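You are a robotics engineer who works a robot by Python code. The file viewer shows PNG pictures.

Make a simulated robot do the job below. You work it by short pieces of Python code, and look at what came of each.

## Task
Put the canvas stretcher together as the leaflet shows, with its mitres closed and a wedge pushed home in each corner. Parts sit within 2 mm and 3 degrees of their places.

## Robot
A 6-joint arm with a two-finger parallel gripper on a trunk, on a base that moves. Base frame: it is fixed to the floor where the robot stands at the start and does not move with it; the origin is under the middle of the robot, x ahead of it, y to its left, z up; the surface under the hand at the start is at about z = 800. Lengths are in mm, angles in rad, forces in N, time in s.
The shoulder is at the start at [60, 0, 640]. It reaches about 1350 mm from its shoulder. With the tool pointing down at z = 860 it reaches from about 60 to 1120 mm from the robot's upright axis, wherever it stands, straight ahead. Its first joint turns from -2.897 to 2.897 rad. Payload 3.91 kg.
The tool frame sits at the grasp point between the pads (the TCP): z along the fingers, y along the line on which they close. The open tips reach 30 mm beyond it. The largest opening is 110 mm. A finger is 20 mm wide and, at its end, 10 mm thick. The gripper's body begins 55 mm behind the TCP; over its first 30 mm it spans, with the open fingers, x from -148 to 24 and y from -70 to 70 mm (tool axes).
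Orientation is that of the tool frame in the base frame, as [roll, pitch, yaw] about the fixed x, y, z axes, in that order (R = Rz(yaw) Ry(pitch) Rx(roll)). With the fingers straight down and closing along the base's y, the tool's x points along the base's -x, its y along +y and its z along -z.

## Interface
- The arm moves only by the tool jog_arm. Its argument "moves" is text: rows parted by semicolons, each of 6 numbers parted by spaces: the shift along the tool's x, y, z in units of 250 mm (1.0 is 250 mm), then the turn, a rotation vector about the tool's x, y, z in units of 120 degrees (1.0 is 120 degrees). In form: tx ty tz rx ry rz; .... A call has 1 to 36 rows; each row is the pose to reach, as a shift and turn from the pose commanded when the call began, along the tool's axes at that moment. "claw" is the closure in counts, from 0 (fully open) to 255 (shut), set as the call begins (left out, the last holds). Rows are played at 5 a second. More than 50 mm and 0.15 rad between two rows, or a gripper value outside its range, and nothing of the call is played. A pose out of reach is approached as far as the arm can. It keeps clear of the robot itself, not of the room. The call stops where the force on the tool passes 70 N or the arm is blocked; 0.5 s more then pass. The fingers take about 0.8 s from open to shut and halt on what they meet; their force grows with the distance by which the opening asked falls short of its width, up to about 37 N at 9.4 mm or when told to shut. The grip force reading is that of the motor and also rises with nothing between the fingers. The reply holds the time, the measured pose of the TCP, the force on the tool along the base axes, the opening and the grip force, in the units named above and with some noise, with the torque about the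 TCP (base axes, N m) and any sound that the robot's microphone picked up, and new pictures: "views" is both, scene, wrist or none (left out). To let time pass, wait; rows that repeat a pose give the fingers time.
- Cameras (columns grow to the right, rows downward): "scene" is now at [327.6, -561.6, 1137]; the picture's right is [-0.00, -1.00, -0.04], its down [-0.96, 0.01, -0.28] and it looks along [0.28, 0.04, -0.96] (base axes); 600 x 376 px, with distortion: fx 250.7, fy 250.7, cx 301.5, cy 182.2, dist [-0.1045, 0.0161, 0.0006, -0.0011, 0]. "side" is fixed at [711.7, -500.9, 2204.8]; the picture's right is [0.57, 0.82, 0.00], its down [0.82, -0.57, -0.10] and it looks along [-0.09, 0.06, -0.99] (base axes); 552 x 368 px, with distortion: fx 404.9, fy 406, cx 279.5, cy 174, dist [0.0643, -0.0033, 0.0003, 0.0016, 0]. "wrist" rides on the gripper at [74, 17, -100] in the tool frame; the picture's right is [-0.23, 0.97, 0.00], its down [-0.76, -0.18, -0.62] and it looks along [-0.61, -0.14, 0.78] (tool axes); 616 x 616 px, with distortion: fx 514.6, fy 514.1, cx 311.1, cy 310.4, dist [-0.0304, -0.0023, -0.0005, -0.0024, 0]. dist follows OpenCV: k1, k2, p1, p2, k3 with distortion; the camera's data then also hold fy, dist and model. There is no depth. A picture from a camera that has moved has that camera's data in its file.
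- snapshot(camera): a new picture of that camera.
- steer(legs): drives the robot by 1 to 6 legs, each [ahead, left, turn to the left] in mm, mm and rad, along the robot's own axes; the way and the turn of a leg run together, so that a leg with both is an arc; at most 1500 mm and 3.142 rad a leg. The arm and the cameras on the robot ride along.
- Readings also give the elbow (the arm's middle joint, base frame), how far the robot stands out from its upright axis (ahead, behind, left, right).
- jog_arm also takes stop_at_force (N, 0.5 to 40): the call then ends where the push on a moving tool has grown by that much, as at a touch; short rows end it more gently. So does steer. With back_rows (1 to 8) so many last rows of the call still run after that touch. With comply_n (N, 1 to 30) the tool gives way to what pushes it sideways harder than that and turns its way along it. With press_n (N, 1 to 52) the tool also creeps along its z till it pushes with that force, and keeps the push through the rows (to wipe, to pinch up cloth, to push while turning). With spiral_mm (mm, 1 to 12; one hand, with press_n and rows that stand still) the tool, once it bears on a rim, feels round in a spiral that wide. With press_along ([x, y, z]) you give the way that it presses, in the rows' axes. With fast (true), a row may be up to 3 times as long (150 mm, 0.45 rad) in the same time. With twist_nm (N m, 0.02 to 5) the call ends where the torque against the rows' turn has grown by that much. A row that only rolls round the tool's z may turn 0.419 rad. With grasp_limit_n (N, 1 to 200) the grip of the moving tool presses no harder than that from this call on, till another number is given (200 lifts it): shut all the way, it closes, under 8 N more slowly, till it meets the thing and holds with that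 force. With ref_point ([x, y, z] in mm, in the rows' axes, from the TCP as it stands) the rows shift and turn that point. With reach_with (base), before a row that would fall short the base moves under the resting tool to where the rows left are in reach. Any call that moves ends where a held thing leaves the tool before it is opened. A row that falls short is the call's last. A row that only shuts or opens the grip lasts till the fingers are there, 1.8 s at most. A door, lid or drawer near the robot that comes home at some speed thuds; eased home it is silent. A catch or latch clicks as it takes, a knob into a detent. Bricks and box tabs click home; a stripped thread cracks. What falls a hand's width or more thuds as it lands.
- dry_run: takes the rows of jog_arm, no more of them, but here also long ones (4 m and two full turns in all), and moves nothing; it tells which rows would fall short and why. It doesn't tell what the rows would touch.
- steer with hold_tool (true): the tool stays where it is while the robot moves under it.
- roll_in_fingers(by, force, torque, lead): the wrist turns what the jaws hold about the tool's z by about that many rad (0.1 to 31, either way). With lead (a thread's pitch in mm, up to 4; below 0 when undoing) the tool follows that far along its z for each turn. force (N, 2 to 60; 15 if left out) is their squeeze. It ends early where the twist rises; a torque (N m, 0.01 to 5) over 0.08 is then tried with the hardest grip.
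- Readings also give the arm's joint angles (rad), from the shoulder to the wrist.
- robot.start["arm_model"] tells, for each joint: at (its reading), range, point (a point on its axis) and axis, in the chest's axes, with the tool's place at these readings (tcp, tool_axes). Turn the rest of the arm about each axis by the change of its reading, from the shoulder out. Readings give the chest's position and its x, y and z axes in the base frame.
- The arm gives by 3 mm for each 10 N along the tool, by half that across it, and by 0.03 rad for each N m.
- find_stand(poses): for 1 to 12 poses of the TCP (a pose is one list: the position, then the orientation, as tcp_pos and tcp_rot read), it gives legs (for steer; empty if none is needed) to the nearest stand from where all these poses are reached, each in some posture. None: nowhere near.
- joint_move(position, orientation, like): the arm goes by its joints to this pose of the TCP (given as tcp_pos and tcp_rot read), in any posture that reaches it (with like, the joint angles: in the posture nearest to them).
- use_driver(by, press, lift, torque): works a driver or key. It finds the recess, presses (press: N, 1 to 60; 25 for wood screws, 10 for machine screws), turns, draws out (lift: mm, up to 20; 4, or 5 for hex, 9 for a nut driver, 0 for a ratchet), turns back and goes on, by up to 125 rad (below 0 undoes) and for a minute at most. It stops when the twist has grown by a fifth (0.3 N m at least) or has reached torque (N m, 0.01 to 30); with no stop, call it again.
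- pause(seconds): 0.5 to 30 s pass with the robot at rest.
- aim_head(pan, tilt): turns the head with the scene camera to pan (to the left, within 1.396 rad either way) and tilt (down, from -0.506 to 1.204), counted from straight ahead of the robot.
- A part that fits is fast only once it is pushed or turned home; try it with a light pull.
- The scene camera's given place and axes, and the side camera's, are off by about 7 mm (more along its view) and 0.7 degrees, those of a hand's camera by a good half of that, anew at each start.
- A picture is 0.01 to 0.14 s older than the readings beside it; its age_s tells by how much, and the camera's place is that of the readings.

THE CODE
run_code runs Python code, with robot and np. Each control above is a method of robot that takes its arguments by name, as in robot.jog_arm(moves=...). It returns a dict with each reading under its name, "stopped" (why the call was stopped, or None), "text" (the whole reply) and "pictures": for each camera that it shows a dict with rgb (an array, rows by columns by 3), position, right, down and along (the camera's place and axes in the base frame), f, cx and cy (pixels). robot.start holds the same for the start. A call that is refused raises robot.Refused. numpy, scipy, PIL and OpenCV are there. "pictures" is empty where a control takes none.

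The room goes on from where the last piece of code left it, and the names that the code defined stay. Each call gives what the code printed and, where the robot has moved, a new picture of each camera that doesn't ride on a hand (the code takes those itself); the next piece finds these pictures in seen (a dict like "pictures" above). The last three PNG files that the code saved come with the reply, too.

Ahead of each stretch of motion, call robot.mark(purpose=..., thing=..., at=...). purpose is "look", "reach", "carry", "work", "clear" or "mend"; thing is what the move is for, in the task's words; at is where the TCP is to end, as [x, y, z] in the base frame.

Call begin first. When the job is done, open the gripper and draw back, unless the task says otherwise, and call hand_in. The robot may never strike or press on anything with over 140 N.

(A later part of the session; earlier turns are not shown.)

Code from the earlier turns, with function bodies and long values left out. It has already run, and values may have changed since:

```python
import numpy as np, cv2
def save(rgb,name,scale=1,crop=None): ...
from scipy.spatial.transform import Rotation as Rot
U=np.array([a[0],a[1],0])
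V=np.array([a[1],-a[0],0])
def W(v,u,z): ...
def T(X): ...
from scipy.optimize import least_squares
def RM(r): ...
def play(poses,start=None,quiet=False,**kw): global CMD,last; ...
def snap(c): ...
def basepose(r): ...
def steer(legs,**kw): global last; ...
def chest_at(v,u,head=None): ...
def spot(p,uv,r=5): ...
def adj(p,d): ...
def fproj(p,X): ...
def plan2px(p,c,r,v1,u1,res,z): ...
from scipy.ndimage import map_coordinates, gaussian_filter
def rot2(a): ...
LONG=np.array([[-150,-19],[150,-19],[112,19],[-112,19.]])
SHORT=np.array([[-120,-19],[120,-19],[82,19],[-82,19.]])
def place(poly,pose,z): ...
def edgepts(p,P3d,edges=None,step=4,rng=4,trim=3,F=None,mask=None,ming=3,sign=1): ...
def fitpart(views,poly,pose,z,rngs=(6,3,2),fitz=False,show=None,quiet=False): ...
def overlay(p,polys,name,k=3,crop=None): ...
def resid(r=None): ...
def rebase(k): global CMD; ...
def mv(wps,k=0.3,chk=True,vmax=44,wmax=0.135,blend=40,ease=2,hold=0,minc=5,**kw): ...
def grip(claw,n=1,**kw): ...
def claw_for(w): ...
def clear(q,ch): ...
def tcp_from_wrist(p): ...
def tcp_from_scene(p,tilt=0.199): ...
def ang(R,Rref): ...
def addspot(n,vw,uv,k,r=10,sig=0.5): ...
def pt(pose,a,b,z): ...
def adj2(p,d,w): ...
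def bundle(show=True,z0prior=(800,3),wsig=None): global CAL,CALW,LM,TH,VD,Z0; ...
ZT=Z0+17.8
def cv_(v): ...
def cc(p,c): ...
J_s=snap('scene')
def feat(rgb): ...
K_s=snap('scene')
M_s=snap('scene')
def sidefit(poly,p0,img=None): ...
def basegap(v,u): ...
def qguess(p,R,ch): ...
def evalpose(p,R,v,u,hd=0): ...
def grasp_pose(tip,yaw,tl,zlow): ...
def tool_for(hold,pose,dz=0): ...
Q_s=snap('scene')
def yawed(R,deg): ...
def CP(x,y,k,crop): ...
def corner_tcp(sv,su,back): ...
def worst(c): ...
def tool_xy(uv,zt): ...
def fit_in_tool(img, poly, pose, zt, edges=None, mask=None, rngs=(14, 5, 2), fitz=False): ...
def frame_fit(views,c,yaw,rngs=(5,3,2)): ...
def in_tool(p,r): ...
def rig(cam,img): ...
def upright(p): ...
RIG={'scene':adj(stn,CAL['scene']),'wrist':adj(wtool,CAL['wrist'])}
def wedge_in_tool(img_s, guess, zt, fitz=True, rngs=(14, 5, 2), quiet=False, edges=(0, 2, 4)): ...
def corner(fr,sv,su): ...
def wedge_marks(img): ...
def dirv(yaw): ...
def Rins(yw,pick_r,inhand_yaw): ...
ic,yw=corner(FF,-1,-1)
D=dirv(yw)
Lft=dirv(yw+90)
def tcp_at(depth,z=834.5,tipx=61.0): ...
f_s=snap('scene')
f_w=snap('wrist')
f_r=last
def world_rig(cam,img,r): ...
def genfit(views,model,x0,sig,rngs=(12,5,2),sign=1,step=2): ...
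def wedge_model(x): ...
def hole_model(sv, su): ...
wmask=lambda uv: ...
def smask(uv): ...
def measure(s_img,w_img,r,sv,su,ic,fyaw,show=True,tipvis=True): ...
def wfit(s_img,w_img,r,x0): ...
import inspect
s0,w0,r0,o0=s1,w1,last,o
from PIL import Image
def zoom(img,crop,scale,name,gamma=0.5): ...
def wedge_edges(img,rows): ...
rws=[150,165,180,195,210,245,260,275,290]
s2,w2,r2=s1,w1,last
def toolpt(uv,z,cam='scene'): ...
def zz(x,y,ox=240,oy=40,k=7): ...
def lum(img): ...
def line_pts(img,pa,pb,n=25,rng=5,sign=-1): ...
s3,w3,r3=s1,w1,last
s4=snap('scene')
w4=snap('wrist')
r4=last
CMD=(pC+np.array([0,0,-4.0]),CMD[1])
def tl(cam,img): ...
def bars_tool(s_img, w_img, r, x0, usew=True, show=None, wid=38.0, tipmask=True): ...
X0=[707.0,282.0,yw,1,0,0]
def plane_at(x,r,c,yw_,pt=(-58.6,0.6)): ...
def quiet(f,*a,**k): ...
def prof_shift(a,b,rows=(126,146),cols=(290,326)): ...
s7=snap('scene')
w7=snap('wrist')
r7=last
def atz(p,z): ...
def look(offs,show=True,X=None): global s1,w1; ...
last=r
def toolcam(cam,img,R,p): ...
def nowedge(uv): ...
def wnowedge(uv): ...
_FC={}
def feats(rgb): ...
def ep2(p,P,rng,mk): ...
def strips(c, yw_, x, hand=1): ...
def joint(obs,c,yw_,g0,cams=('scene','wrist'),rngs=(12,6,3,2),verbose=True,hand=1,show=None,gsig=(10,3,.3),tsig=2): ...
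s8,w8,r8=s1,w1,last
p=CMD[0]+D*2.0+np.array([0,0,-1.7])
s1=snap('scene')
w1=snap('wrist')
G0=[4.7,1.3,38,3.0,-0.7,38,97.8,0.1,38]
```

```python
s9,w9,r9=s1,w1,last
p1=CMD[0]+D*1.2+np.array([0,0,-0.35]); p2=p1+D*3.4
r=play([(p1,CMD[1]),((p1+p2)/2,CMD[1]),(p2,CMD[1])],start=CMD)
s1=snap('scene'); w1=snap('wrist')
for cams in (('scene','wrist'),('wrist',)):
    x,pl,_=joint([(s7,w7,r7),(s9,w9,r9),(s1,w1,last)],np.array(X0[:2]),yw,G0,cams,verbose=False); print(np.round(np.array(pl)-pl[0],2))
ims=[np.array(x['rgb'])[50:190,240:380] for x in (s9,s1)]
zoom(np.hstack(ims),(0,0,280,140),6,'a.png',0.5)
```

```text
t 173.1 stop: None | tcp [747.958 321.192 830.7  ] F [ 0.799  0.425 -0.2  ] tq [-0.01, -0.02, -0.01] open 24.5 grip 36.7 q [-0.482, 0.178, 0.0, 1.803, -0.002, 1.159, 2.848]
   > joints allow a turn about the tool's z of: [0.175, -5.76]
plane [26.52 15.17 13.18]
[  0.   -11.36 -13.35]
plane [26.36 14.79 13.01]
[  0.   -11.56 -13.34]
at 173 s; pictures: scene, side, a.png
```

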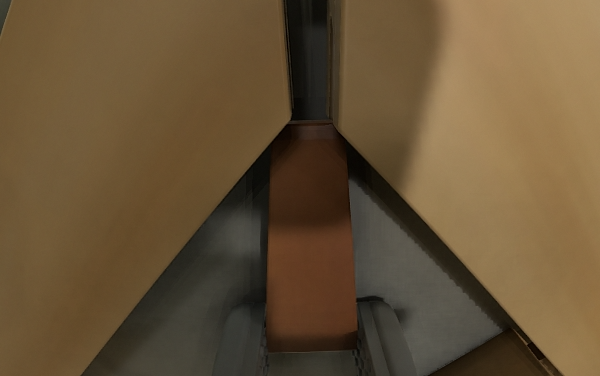

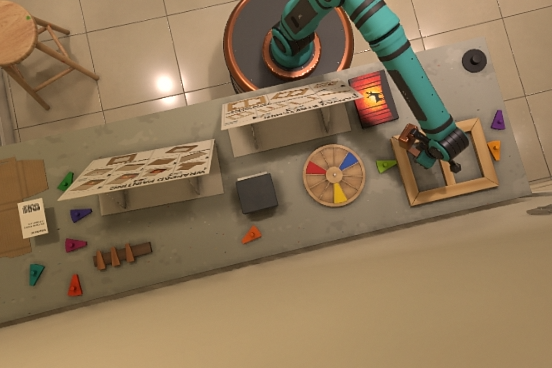

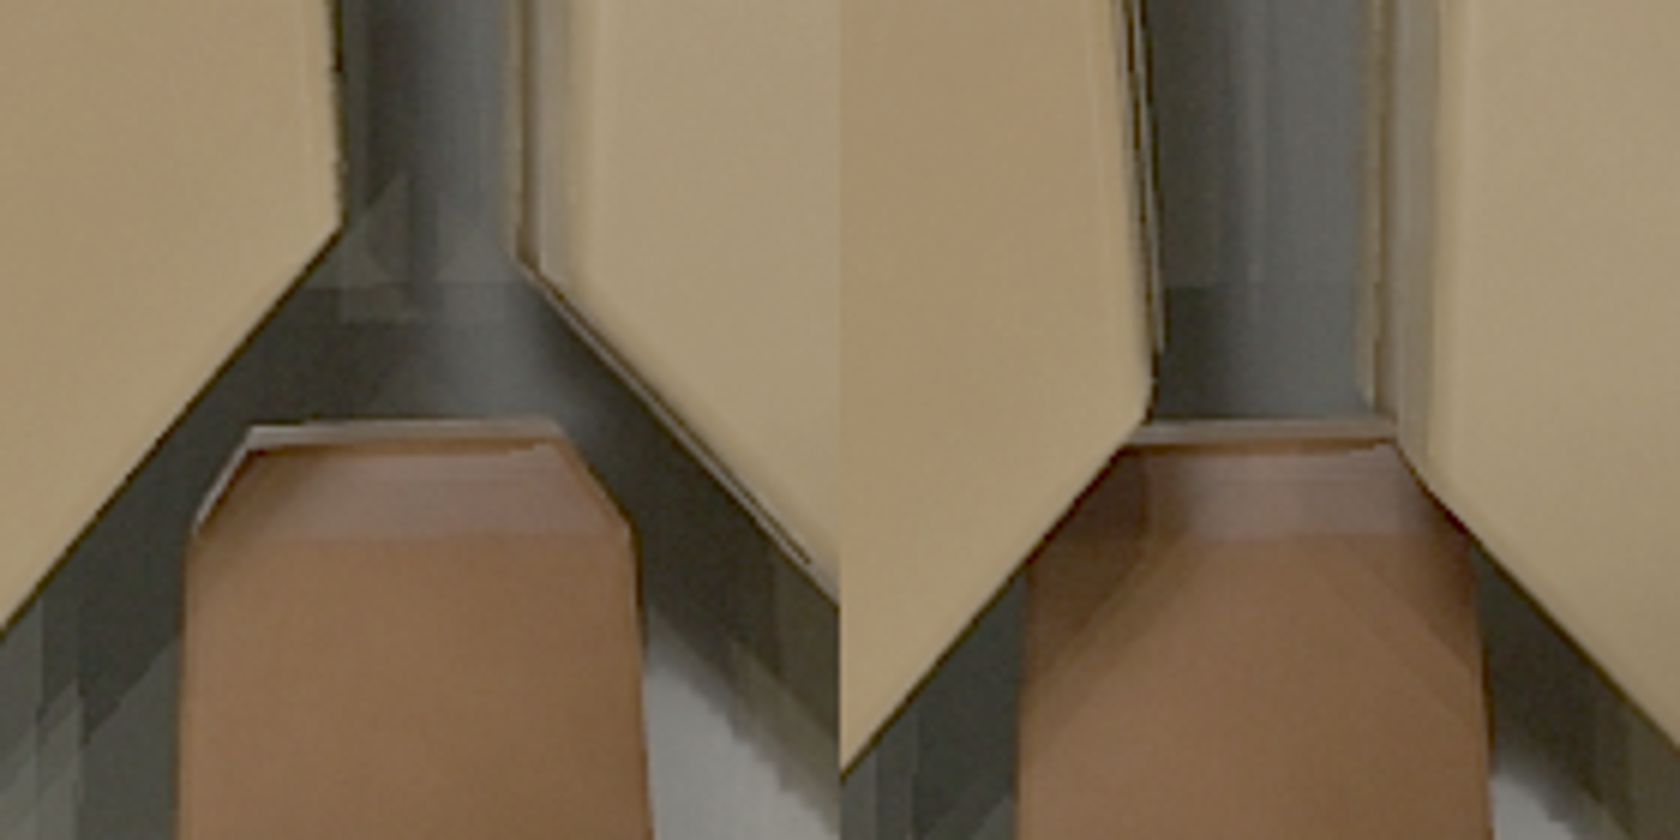

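```python
def rigadj(cam,e):
    q=dict(RIG0[cam]); Rr=Rot.from_rotvec(np.array(e[3:6])/1000).as_matrix(); q['position']=q['position']+np.array(e[:3])
    for k in ('right','down','along'): q[k]=Rr@q[k]
    return q
if 'RIG0' not in globals(): RIG0={k:dict(v) for k,v in RIG.items()}
def tcam(q,img,R,p):
    q=dict(q); q['rgb']=img['rgb']; q['position']=R@q['position']+p
    for k in ('right','down','along'): q[k]=R@q[k]
    return q
def calib(obs,grp,geos,c,yw_,e0=np.zeros(6),rngs=(10,4,2,2),hand=1):
    # obs j uses geometry grp[j]; unknown: scene camera correction, geometries, poses
    n=len(obs); ng=len(geos); x=np.r_[e0,np.concatenate(geos),np.zeros(6*n)]; xp=x.copy(); xp[:6]=0
    sig=np.r_[[2,2,2,10,10,10],[10,3,.15]*3*ng,np.tile([1.5,1.5,3,2,2,3],n)]; o=6+9*ng
    def pose(x,j):
        e=x[o+6*j:o+6+6*j]; r=obs[j][2]; return Rot.from_rotvec(e[3:]/1000).as_matrix()@RM(r),np.array(r['tcp_pos'])+e[:3]
    def cs(x,j):
        R,p=pose(x,j); return [(tcam(rigadj('scene',x[:6]),obs[j][0],R,p),nowedge),(tcam(RIG0['wrist'],obs[j][1],R,p),wnowedge)]
    def MM(x): return [strips(c,yw_,x[6+9*g:15+9*g],hand) for g in range(ng)]
    for it,rng in enumerate(rngs):
        M=MM(x); E=[[[ep2(p,P,rng,mk) for P in M[grp[j]]] for p,mk in cs(x,j)] for j in range(n)]
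        E=[[[ (np.array([k[0] for k in e]),np.array([k[1] for k in e]),np.array([k[2] for k in e]),np.array([k[3] for k in e])) if e else None for e in ee] for ee in Ej] for Ej in E]
        def f(x,detail=False):
            M=MM(x); res=[(x-xp)/sig*(2.0 if it==0 else 0.7)]; det=[]
            for j in range(n):
                for ci,((p,mk),ee) in enumerate(zip(cs(x,j),E[j])):
                    for bi,(P,e) in enumerate(zip(M[grp[j]],ee)):
                        if e is not None:
                            idx,t,uv,nn=e; X=P[idx]*(1-t[:,None])+P[(idx+1)%4]*t[:,None]; rr=((fproj(p,X)-uv)*nn).sum(1)
                            fs=3 if it==0 else 0.6; res.append(np.sign(rr)*fs*np.sqrt(np.log1p((rr/fs)**2)))
                            if detail:
                                for i in (0,2):
                                    if (idx==i).any(): det.append('%d%s%d%d:%d:%.2f'%(j,'sw'[ci],bi,i,int((idx==i).sum()),np.median(rr[idx==i])))
            return det if detail else np.concatenate(res)
        x=least_squares(f,x).x
    pl=[]
    for j in range(n):
        R,p=pose(x,j); q=p+R@np.array([-58.6,0.6,0]); pl.append((q[2]-ZT)/-R[2,2])
    print('rig',np.round(x[:6],2)); print(np.round(x[6:o].reshape(ng,9),2)); print(np.round(x[o:].reshape(n,6),2)); print(' '.join(f(x,True))); print('plane',np.round(pl,2),np.round(np.array(pl)-pl[0],2))
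    return x,pl
s10,w10,r10=s1,w1,last
obs=[(s7,w7,r7),(s4,w4,r4),(s3,w3,r3),(s8,w8,r8),(s9,w9,r9),(s10,w10,r10),(s2,w2,r2),(s0,w0,r0),(f_s,f_w,f_r)]
xc,pl=calib(obs,[0,0,0,0,0,1,2,3,3],[G0,[6.5,1.9,38,4.5,-0.9,38,97.8,0.1,38],[3,0.5,38,1.5,-0.4,38,97.8,0.1,38],[0.3,0,38,-0.5,0.1,38,97.8,0.1,38]],np.array(X0[:2]),yw)
```

```text
rig [ 0.89  1.08 -0.1   2.04  1.47 -2.81]
[[ 4.72  1.42 37.91  2.11 -0.41 38.11 97.79  0.14 38.  ]
 [ 7.15  1.74 37.96  4.09 -0.71 38.05 96.53  0.13 38.  ]
 [ 3.13  0.66 37.93  0.57 -0.25 38.05 96.92  0.1  38.  ]
 [ 0.46  0.12 37.85 -1.98  0.31 38.06 97.38 -0.02 38.07]]
[[ 0.36  0.73 -0.2   0.12 -0.02  0.81]
 [-0.86 -0.13  0.34 -0.24  0.37  0.62]
 [ 0.78 -0.28  0.76  0.66 -0.98  1.08]
 [-0.4  -0.13  0.61  0.57 -0.91 -2.51]
 [ 0.13 -0.16  0.36 -2.29 -0.87  0.  ]
 [ 0.01  0.04  0.72 -0.11 -0.65 -0.01]
 [-0.02  0.03 -0.19 -0.49  0.25 -0.03]
 [-0.8  -0.57 -0.09  2.31 -0.39 -2.28]
 [ 0.76  0.6  -0.   -2.67 -1.01  2.26]]
0s00:46:-0.04 0s02:48:-0.01 0s10:38:0.04 0s12:35:-0.03 0s20:6:0.11 0w00:38:0.00 0w02:27:-0.00 0w10:14:-0.05 0w12:17:0.08 0w20:33:-0.06 1s00:51:-0.03 1s02:60:0.02 1s10:37:0.07 1s12:44:-0.01 1s20:11:0.15 1w00:40:0.03 1w02:31:-0.02 1w10:14:-0.06 1w12:17:0.06 1w20:33:-0.05 2s00:42:0.08 2s02:6:-0.13 2s10:39:0.03 2s12:2:-0.01 2s20:2:0.14 2w00:34:-0.02 2w02:11:0.04 2w10:11:-0.09 2w12:11:0.04 2w20:39:0.07 3s00:34:-0.38 3s10:39:-0.10 3s20:5:-0.81 3w00:35:0.03 3w02:8:0.16 3w10:9:0.38 3w12:7:-0.19 3w20:42:-0.09 4s00:43:0.20 4s10:39:0.08 4s20:2:-0.53 4w00:34:-0.04 4w02:8:-0.03 4w10:10:0.06 4w12:8:-0.02 4w20:41:0.14 5s00:38:0.00 5s02:1:-0.02 5s10:39:0.01 5w00:34:0.02 5w02:9:0.06 5w10:12:-0.07 5w12:11:-0.05 5w20:38:-0.03 6s00:44:-0.00 6s02:7:0.08 6s10:39:-0.00 6s12:2:-0.02 6s20:4:0.07 6w00:34:0.05 6w02:11:-0.01 6w10:10:-0.07 6w12:10:-0.05 6w20:41:-0.04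 7s00:42:-0.17 7s10:30:-0.07 7s20:8:-0.46 7w00:33:0.13 7w02:6:0.37 7w10:7:1.15 7w12:5:-1.13 7w20:44:-0.08 8s00:59:0.05 8s10:39:0.01 8s20:13:0.18 8w00:34:-0.05 8w02:1:-0.43 8w10:4:-0.35 8w12:2:0.38 8w20:48:0.08 8w22:1:-0.58
plane [26.2  30.74 16.17 16.02 14.64 13.67 16.4  15.62 17.72] [  0.     4.54 -10.03 -10.17 -11.56 -12.53  -9.8  -10.58  -8.47]
at 173 s; pictures: none, as the robot has not moved
```

```python
RIG['scene']=rigadj('scene',xc[:6])
sh=toolpt([zz(222,692),zz(737,685)],21.2)[:,:2]; tp=toolpt([zz(293,597),zz(657,582)],22.2)[:,:2]
for nm,img,zb in (('try1',s2,16.4),('try2',s3,16.17),('try3',s10,13.67)):
    for side,(pa,pb,sg),i in (('L',((245,171),(280,131),-1),0),('R',((340,133),(378,170),-1),1)):
        P=toolpt(line_pts(img,pa,pb,sign=sg,rng=7),zb)[:,:2]; c=P.mean(0); d=np.linalg.svd(P-c)[2][0]; n=np.array([-d[1],d[0]]); n*=np.sign(-n[0])
        print(nm,side,'rms %.3f'%np.std((P-c)@n),'ang %.1f'%np.degrees(np.arctan2(n[1],-n[0])),'tip vertex past face %.2f shoulder %.2f'%((tp[i]-c)@n,(sh[i]-c)@n))
print('shoulder',prof_shift(s4,s10,(133,146),(298,318)),np.round(np.diff(wedge_edges(s10,rws)).ravel(),1))
print(robot.start['arm_model'])
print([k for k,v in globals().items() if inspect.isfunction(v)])
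```

```text
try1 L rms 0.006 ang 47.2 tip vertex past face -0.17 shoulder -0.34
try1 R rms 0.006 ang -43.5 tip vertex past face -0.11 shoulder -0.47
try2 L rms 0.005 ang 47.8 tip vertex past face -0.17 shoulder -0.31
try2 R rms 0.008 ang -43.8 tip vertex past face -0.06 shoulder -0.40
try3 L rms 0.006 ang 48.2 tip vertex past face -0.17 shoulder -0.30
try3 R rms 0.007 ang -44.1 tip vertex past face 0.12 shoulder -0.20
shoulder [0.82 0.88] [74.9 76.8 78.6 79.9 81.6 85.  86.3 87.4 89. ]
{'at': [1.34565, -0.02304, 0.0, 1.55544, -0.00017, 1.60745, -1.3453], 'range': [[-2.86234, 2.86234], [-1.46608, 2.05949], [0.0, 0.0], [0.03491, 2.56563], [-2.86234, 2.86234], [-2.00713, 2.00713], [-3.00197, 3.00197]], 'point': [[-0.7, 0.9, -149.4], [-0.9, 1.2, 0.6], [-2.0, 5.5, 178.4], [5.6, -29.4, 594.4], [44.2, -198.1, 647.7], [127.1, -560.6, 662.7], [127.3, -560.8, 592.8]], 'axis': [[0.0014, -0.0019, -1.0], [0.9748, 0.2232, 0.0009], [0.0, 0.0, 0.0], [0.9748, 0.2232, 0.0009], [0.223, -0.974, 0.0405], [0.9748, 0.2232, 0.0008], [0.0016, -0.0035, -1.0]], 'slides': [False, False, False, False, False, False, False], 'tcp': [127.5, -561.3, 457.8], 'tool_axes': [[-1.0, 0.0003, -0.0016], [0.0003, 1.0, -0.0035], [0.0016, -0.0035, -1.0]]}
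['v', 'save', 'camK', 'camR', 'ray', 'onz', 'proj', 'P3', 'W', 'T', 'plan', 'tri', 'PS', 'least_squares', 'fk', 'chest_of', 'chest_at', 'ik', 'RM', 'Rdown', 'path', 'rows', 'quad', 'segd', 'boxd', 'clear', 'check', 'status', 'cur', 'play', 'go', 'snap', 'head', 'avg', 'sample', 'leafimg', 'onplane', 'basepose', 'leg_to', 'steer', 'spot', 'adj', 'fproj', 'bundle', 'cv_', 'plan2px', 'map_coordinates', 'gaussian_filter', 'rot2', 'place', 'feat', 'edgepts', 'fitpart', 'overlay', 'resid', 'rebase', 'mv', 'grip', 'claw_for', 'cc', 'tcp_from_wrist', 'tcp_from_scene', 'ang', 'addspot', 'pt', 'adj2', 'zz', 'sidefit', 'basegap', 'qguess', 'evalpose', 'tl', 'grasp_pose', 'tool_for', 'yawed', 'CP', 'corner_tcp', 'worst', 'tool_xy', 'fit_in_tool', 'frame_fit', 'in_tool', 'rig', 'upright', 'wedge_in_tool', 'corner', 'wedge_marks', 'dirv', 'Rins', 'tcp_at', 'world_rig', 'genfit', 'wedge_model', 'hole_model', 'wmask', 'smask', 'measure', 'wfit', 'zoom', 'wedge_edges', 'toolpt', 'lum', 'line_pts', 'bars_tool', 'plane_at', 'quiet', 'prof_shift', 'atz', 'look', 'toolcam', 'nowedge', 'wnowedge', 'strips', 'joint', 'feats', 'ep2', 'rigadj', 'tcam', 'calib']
at 173 s; pictures: none, as the robot has not moved
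```

```python
def shoulder_raise(C,dz,tip=59.):
    S=np.array(last['chest position'],float); pt=C[0]+C[1]@np.array([-tip,0,22]); rad=C[0]-S; rad[2]=0; rad/=np.linalg.norm(rad)
    ax=np.cross(rad,[0,0,1.]); a=dz/((pt-S)@rad); Rr=Rot.from_rotvec(ax*a).as_matrix()
    return S+Rr@(C[0]-S),Rr@C[1]
def one(s,w,r,g,c=None,yw_=None,hand=1,show=None,verbose=False):
    x,pl,ps=quiet(joint,[(s,w,r)],np.array(X0[:2]) if c is None else c,yw if yw_ is None else yw_,g,verbose=False,hand=hand,gsig=(10,3,.1),show=show) if not verbose else joint([(s,w,r)],np.array(X0[:2]) if c is None else c,yw if yw_ is None else yw_,g,hand=hand,gsig=(10,3,.1),show=show)
    return x,pl[0],ps[0]
G1=[7.15,1.74,37.95,4.1,-0.7,38.05,96.5,0.13,38]
print('ref',one(s7,w7,r7,G0)[1],'before',one(s10,w10,r10,G1)[1])
robot.mark(purpose='mend',thing='wedge 1',at=list(np.round(CMD[0]+np.array([0,0,.8]),1)))
C=shoulder_raise(CMD,0.75); print(T(C[0])-T(CMD[0]))
r=play([C],start=CMD)
s1=snap('scene'); w1=snap('wrist'); x,pz,_=one(s1,w1,last,G1,verbose=True)
```

```text
ref 26.192719895865643 before 13.668229876555582
[-0.209 -0.106  0.819]
t 173.3 stop: None | tcp [748.05  321.229 830.7  ] F [-0.168 -0.39  -1.2  ] tq [-0.01, 0.04, -0.02] open 24.5 grip 37.0 q [-0.482, 0.178, 0.0, 1.803, -0.002, 1.159, 2.848]
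   > joints allow a turn about the tool's z of: [0.175, -5.76]
geom [ 7.2   1.78 37.95  4.06 -0.71 38.06 96.56  0.14 38.  ]
[[ 0.    0.    0.71  0.11 -0.38 -0.  ]]
0s00:38:0.00 0s02:1:-0.10 0s10:39:0.01 0w00:34:0.02 0w02:9:0.06 0w10:12:-0.07 0w12:11:-0.05 0w20:38:-0.03
plane [13.67]
at 173 s; pictures: scene, side
```

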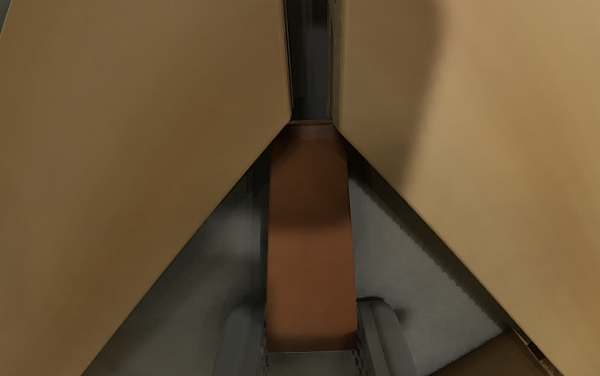

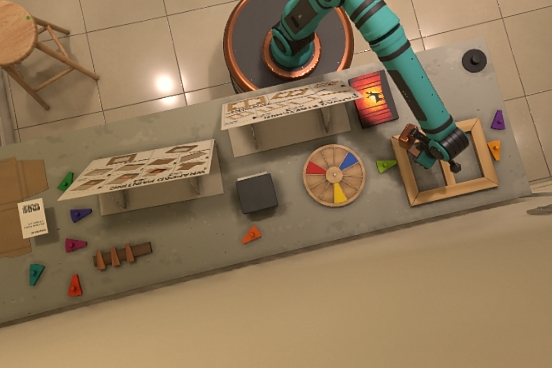

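```python
last=robot.pause(seconds=0.6); print(last['tcp_pos'],last['joint angles'],last['mean force'])
s1=snap('scene'); w1=snap('wrist'); x,pz,_=one(s1,w1,last,G1,verbose=True)
```

```text
[814.4, 24.1, 832.4] [-0.483, 0.178, 0.0, 1.801, -0.002, 1.161, 2.85] [-0.03, 0.2, 0.12]
geom [ 6.24  1.77 37.95  3.62 -0.72 38.06 97.53  0.14 38.  ]
[[-0.02 -0.04 -0.07  0.01 -0.72  0.  ]]
0s00:39:0.01 0s02:2:-0.09 0s10:39:0.01 0w00:34:0.04 0w02:9:0.08 0w10:11:-0.07 0w12:11:-0.02 0w20:38:-0.00
plane [14.57]
at 174 s; pictures: scene, side
```

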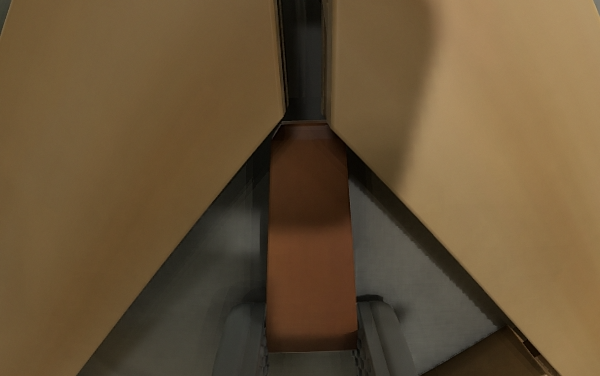

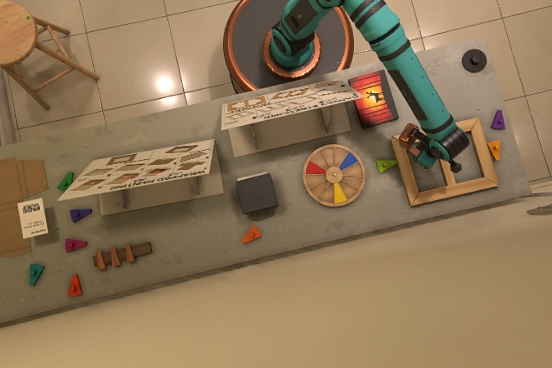

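```python
s11,w11,r11=s1,w1,last
robot.mark(purpose='carry',thing='wedge 1',at=list(np.round(CMD[0]+D*26,1)))
def creep(dv,step=0.5,hold=3,Rn=None,**kw):
    n=max(1,int(np.ceil(np.linalg.norm(dv)/step))); p0,R0=CMD; e=Rot.from_matrix((R0 if Rn is None else Rn)@R0.T).as_rotvec()
    ps=[(p0+dv*(i+1)/n,Rot.from_rotvec(e*(i+1)/n).as_matrix()@R0) for i in range(n)]
    return play(ps+[ps[-1]]*hold,start=CMD,**kw)
r=creep(D*2.0+np.array([0,0,-0.05]))
s1=snap('scene'); w1=snap('wrist'); x,pz,_=one(s1,w1,last,x[:9],verbose=True)
ims=[np.array(x_['rgb'])[50:190,240:380] for x_ in (s11,s1)]
zoom(np.hstack(ims),(0,0,280,140),6,'a.png',0.5)
```

```text
t 175.6 stop: None | tcp [747.921 321.285 832.4  ] F [0.392 0.909 0.9  ] tq [-0.04, 0.04, 0.01] open 24.5 grip 36.9 q [-0.482, 0.176, 0.0, 1.805, -0.003, 1.161, 2.848]
   > mean force: [0.11, 0.15, 0.98]
   > joints allow a turn about the tool's z of: [0.175, -5.76]
geom [ 6.13  1.78 37.96  2.96 -0.72 38.08 97.65  0.14 38.  ]
[[-0.01  0.01 -0.61  0.08 -1.04 -0.  ]]
0s00:37:0.02 0s02:4:-0.03 0s10:39:0.01 0s12:1:-0.34 0w00:34:0.02 0w02:11:-0.00 0w10:12:-0.04 0w12:12:-0.02 0w20:38:-0.02
plane [14.13]
at 176 s; pictures: scene, side, a.png
```

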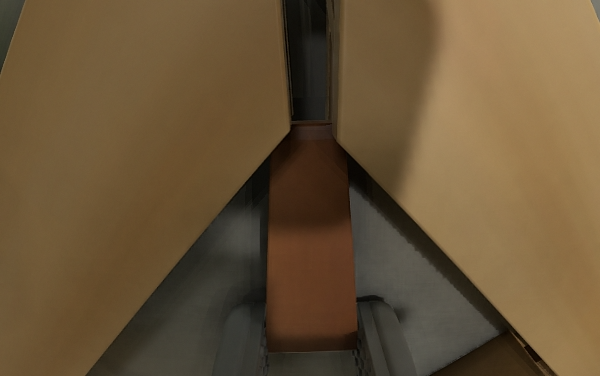

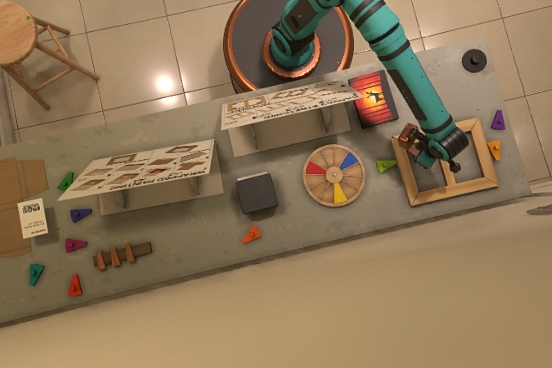

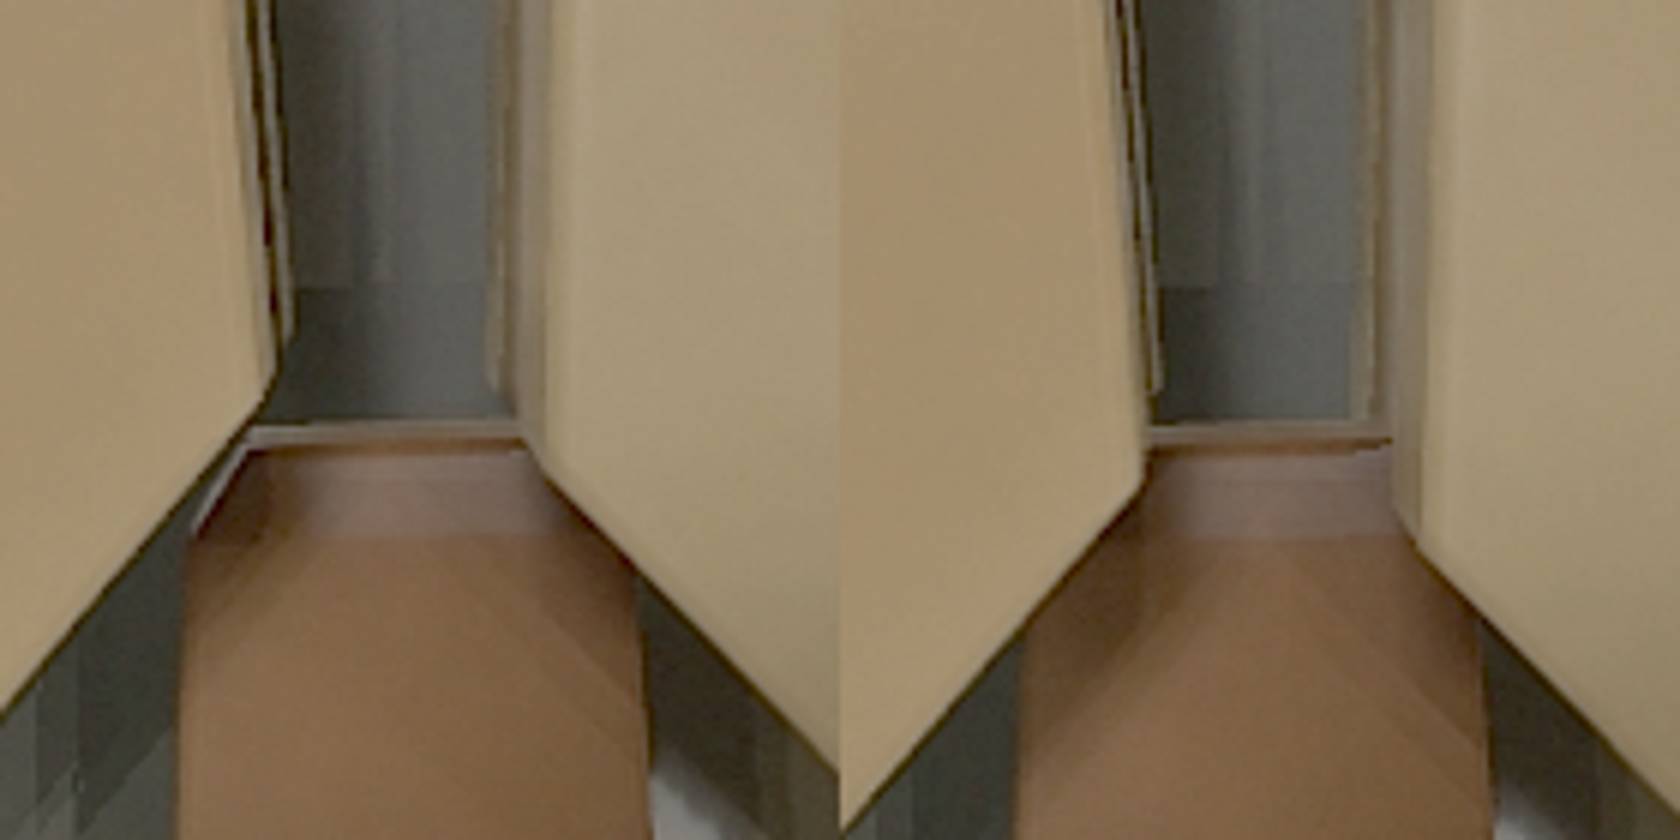

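```python
s12,w12,r12=s1,w1,last; G1=x[:9].copy()
print('tenon face',toolpt([(303,36.5)],26.8+6.0),toolpt([(303,40)],26.8+12))
r=creep(D*12.0+np.array([0,0,0.35]),step=1.2,hold=2)
s1=snap('scene'); w1=snap('wrist'); x,pz,_=one(s1,w1,last,G1,verbose=True)
save(s1['rgb'],'a.png',2)
```

```text
tenon face [[-75.104   2.324  32.8  ]] [[-75.248   2.238  38.8  ]]
t 178.3 stop: None | tcp [740.047 313.207 830.5  ] F [ 0.447  0.5   -0.3  ] tq [0.02, -0.07, 0.01] open 24.5 grip 37.0 q [-0.475, 0.157, 0.0, 1.829, -0.002, 1.154, 2.841]
   > mean force: [0.15, 0.22, -0.96]
   > joints allow a turn about the tool's z of: [0.175, -5.76]
geom [ 8.09  2.43 37.88  2.95 -0.84 38.07 97.8   0.14 38.  ]
[[ 0.02  0.02  1.63 -0.45  0.61 -0.03]]
0s00:29:-0.08 0s02:18:-0.03 0s10:33:0.10 0s12:16:0.05 0w00:35:0.19 0w02:16:0.44 0w10:16:-0.12 0w12:18:-0.07 0w20:32:0.03
plane [14.33]
at 178 s; pictures: scene, side, a.png
```

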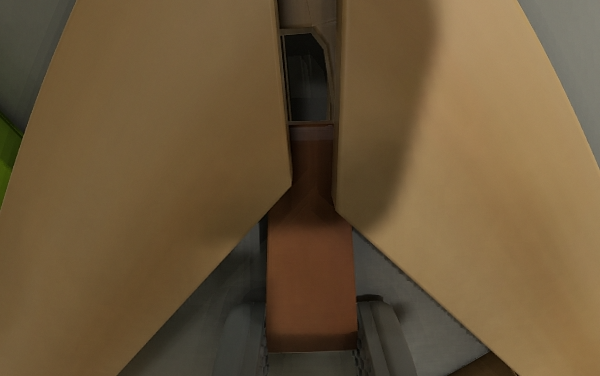

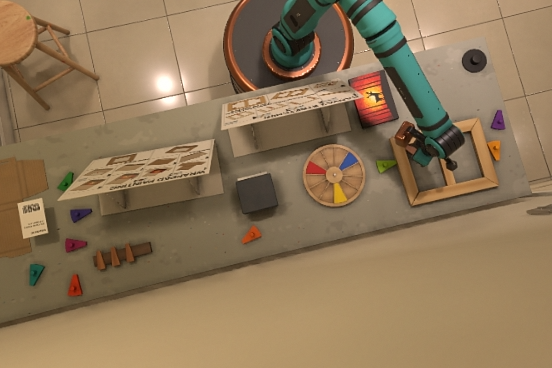

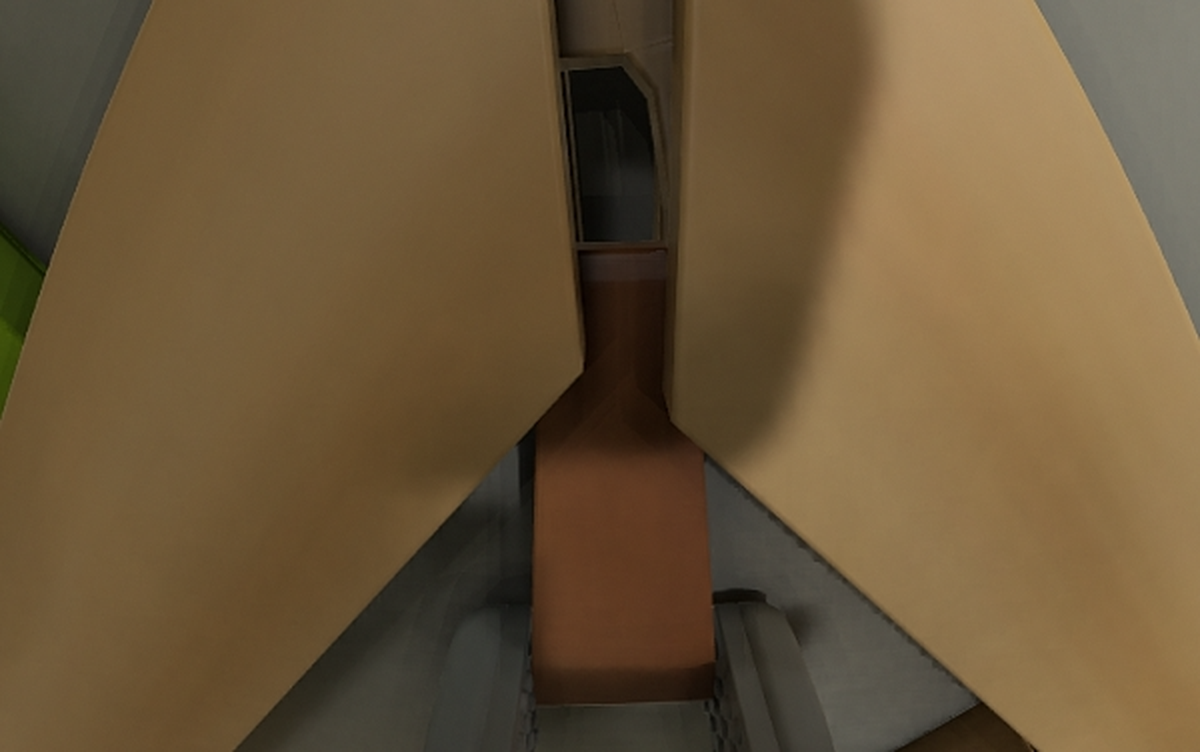

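```python
s13,w13,r13=s1,w1,last; G2=x[:9].copy()
zoom(s1,(250,0,370,230),7,'a.png',0.45)
Image.fromarray(np.vstack([np.hstack([J_s['rgb'],K_s['rgb']]),np.hstack([M_s['rgb'],Q_s['rgb']])])).resize((1800,1128),Image.LANCZOS).save('b.png')
print(LONG,SHORT)
```

```text
[[-150.  -19.]
 [ 150.  -19.]
 [ 112.   19.]
 [-112.   19.]] [[-120.  -19.]
 [ 120.  -19.]
 [  82.   19.]
 [ -82.   19.]]
at 178 s; pictures: a.png, b.png
```

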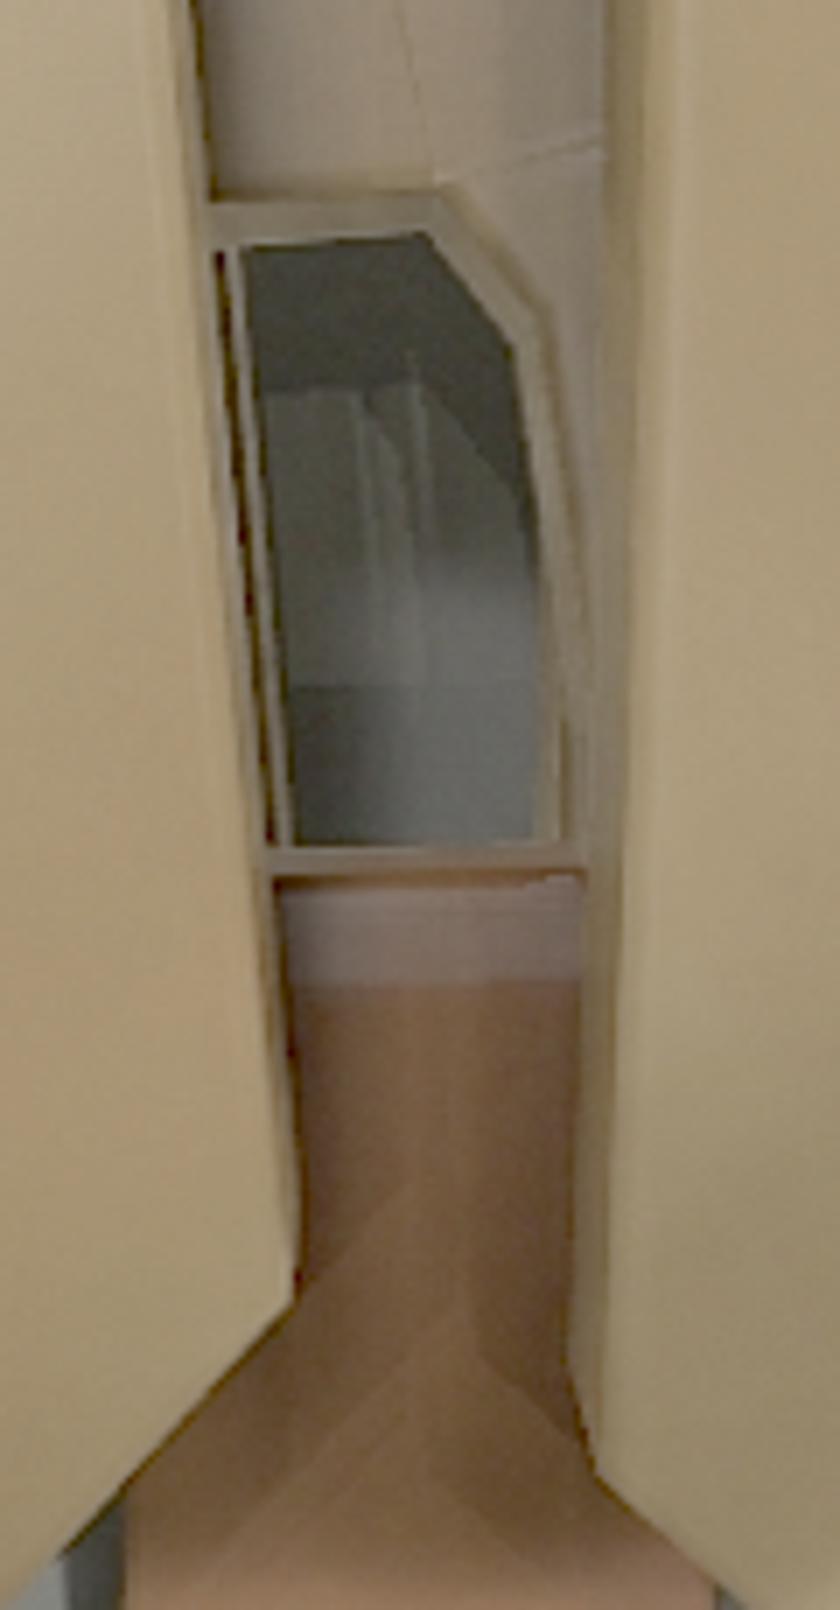

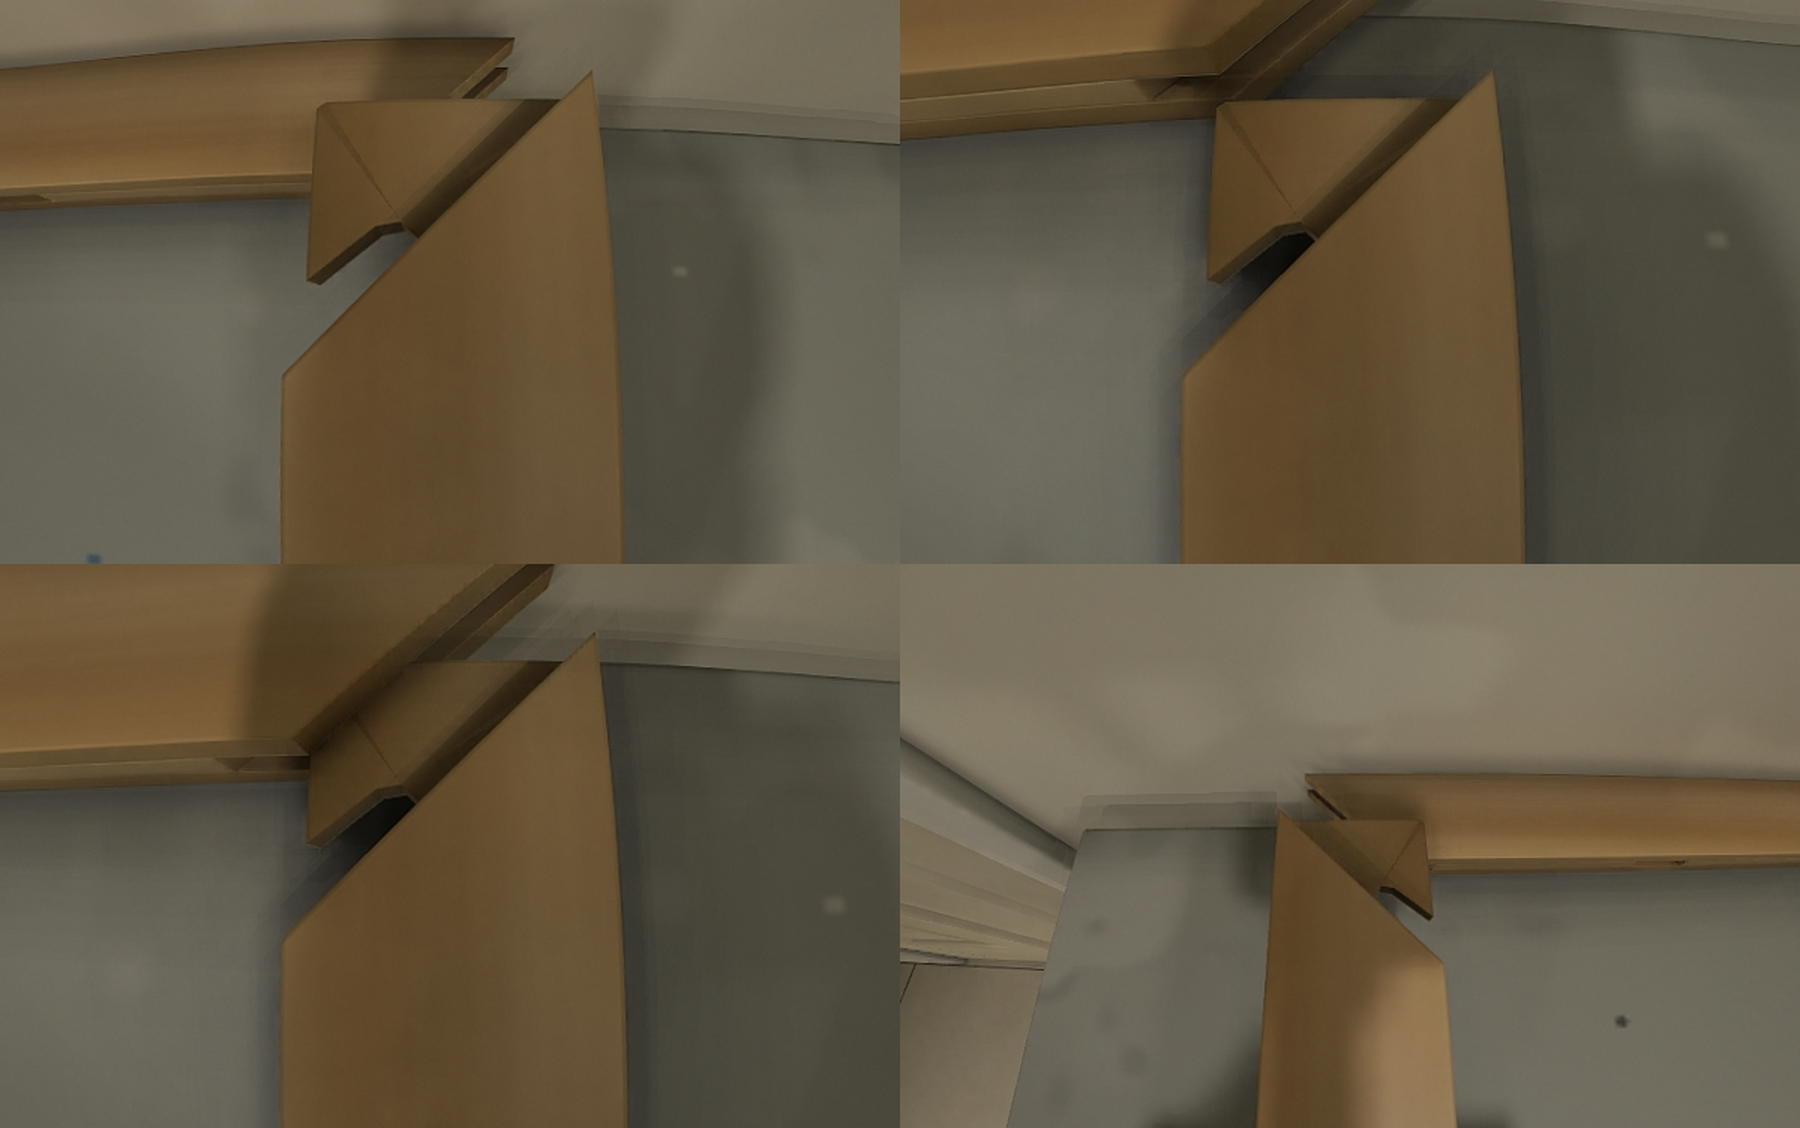

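```python
nt=toolpt([zz(440,195,250,0),zz(555,310,250,0),zz(592,660,250,0),zz(212,203,250,0)],14.33+6.1); print(nt)
sh=toolpt([zz(222,692),zz(737,685)],21.2); tp=toolpt([zz(293,597),zz(657,582)],21.9); print(sh,tp)
print('to tip vertex',nt[0]-tp[1],'to shoulder',nt[1]-sh[1])
d=nt[1]-nt[2]; print('wall angle',np.degrees(np.arctan2(d[1],-d[0]))); d=nt[3]-nt[0]; print('face angle',np.degrees(np.arctan2(d[0],d[1])))
R=RM(last); print('tool +y in table',R[:,1]@V,R[:,1]@U,'Lft',Lft@V,Lft@U)
```

```text
[[-74.615   1.114  20.43 ]
 [-72.37   -1.365  20.43 ]
 [-65.069  -2.419  20.43 ]
 [-74.467   5.902  20.43 ]]
[[-57.712   7.921  21.2  ]
 [-57.854  -4.665  21.2  ]] [[-59.89    6.167  21.9  ]
 [-60.239  -2.686  21.9  ]]
to tip vertex [-14.376   3.799  -1.47 ] to shoulder [-14.516   3.3    -0.77 ]
wall angle 8.21730075898353
face angle 1.7662447111050517
tool +y in table 0.6955706323072738 -0.7184574755918226 Lft 0.7150586952658619 -0.6990644192953058
at 178 s; pictures: none, as the robot has not moved
```

```python
p0=CMD[0]; Rw=CMD[1]
pts=[p0+np.array([0,0,-0.15]),p0+np.array([0,0,-0.3])]+[p0+np.array([0,0,-0.3])+(D*2.5+Lft*3.2)*t for t in (.25,.5,.75,1)]
pts+=[pts[-1]+(D*7+Lft*0.4)*t for t in np.linspace(1/6,1,6)]
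r=play([(p,Rw) for p in pts+[pts[-1]]*2],start=CMD,claw=255,grasp_limit_n=4)
s1=snap('scene'); w1=snap('wrist'); x,pz,_=one(s1,w1,last,G2,verbose=True)
save(s1['rgb'],'a.png',2); zoom(s1,(250,0,390,230),6,'b.png',0.45)
```

```text
t 181.2 stop: None | tcp [734.304 302.747 832.3  ] F [ 0.649 -0.28  -0.5  ] tq [-0.02, 0.0, 0.02] open 25.2 grip 6.4 q [-0.466, 0.143, 0.0, 1.845, -0.002, 1.15, 2.833]
   > mean force: [0.35, -0.13, -0.08]
   > joints allow a turn about the tool's z of: [0.175, -5.76]
geom [11.8   3.2  37.87  3.74 -0.73 38.1  96.78  0.07 38.  ]
[[ 0.05  0.07  0.07  0.73 -0.32 -0.05]]
0s00:15:-0.17 0s02:40:-0.06 0s10:19:0.17 0s12:26:-0.03 0w00:36:0.06 0w02:23:0.25 0w10:21:-0.18 0w12:22:-0.06 0w20:15:0.02
plane [14.62]
at 181 s; pictures: scene, side, a.png, b.png
```

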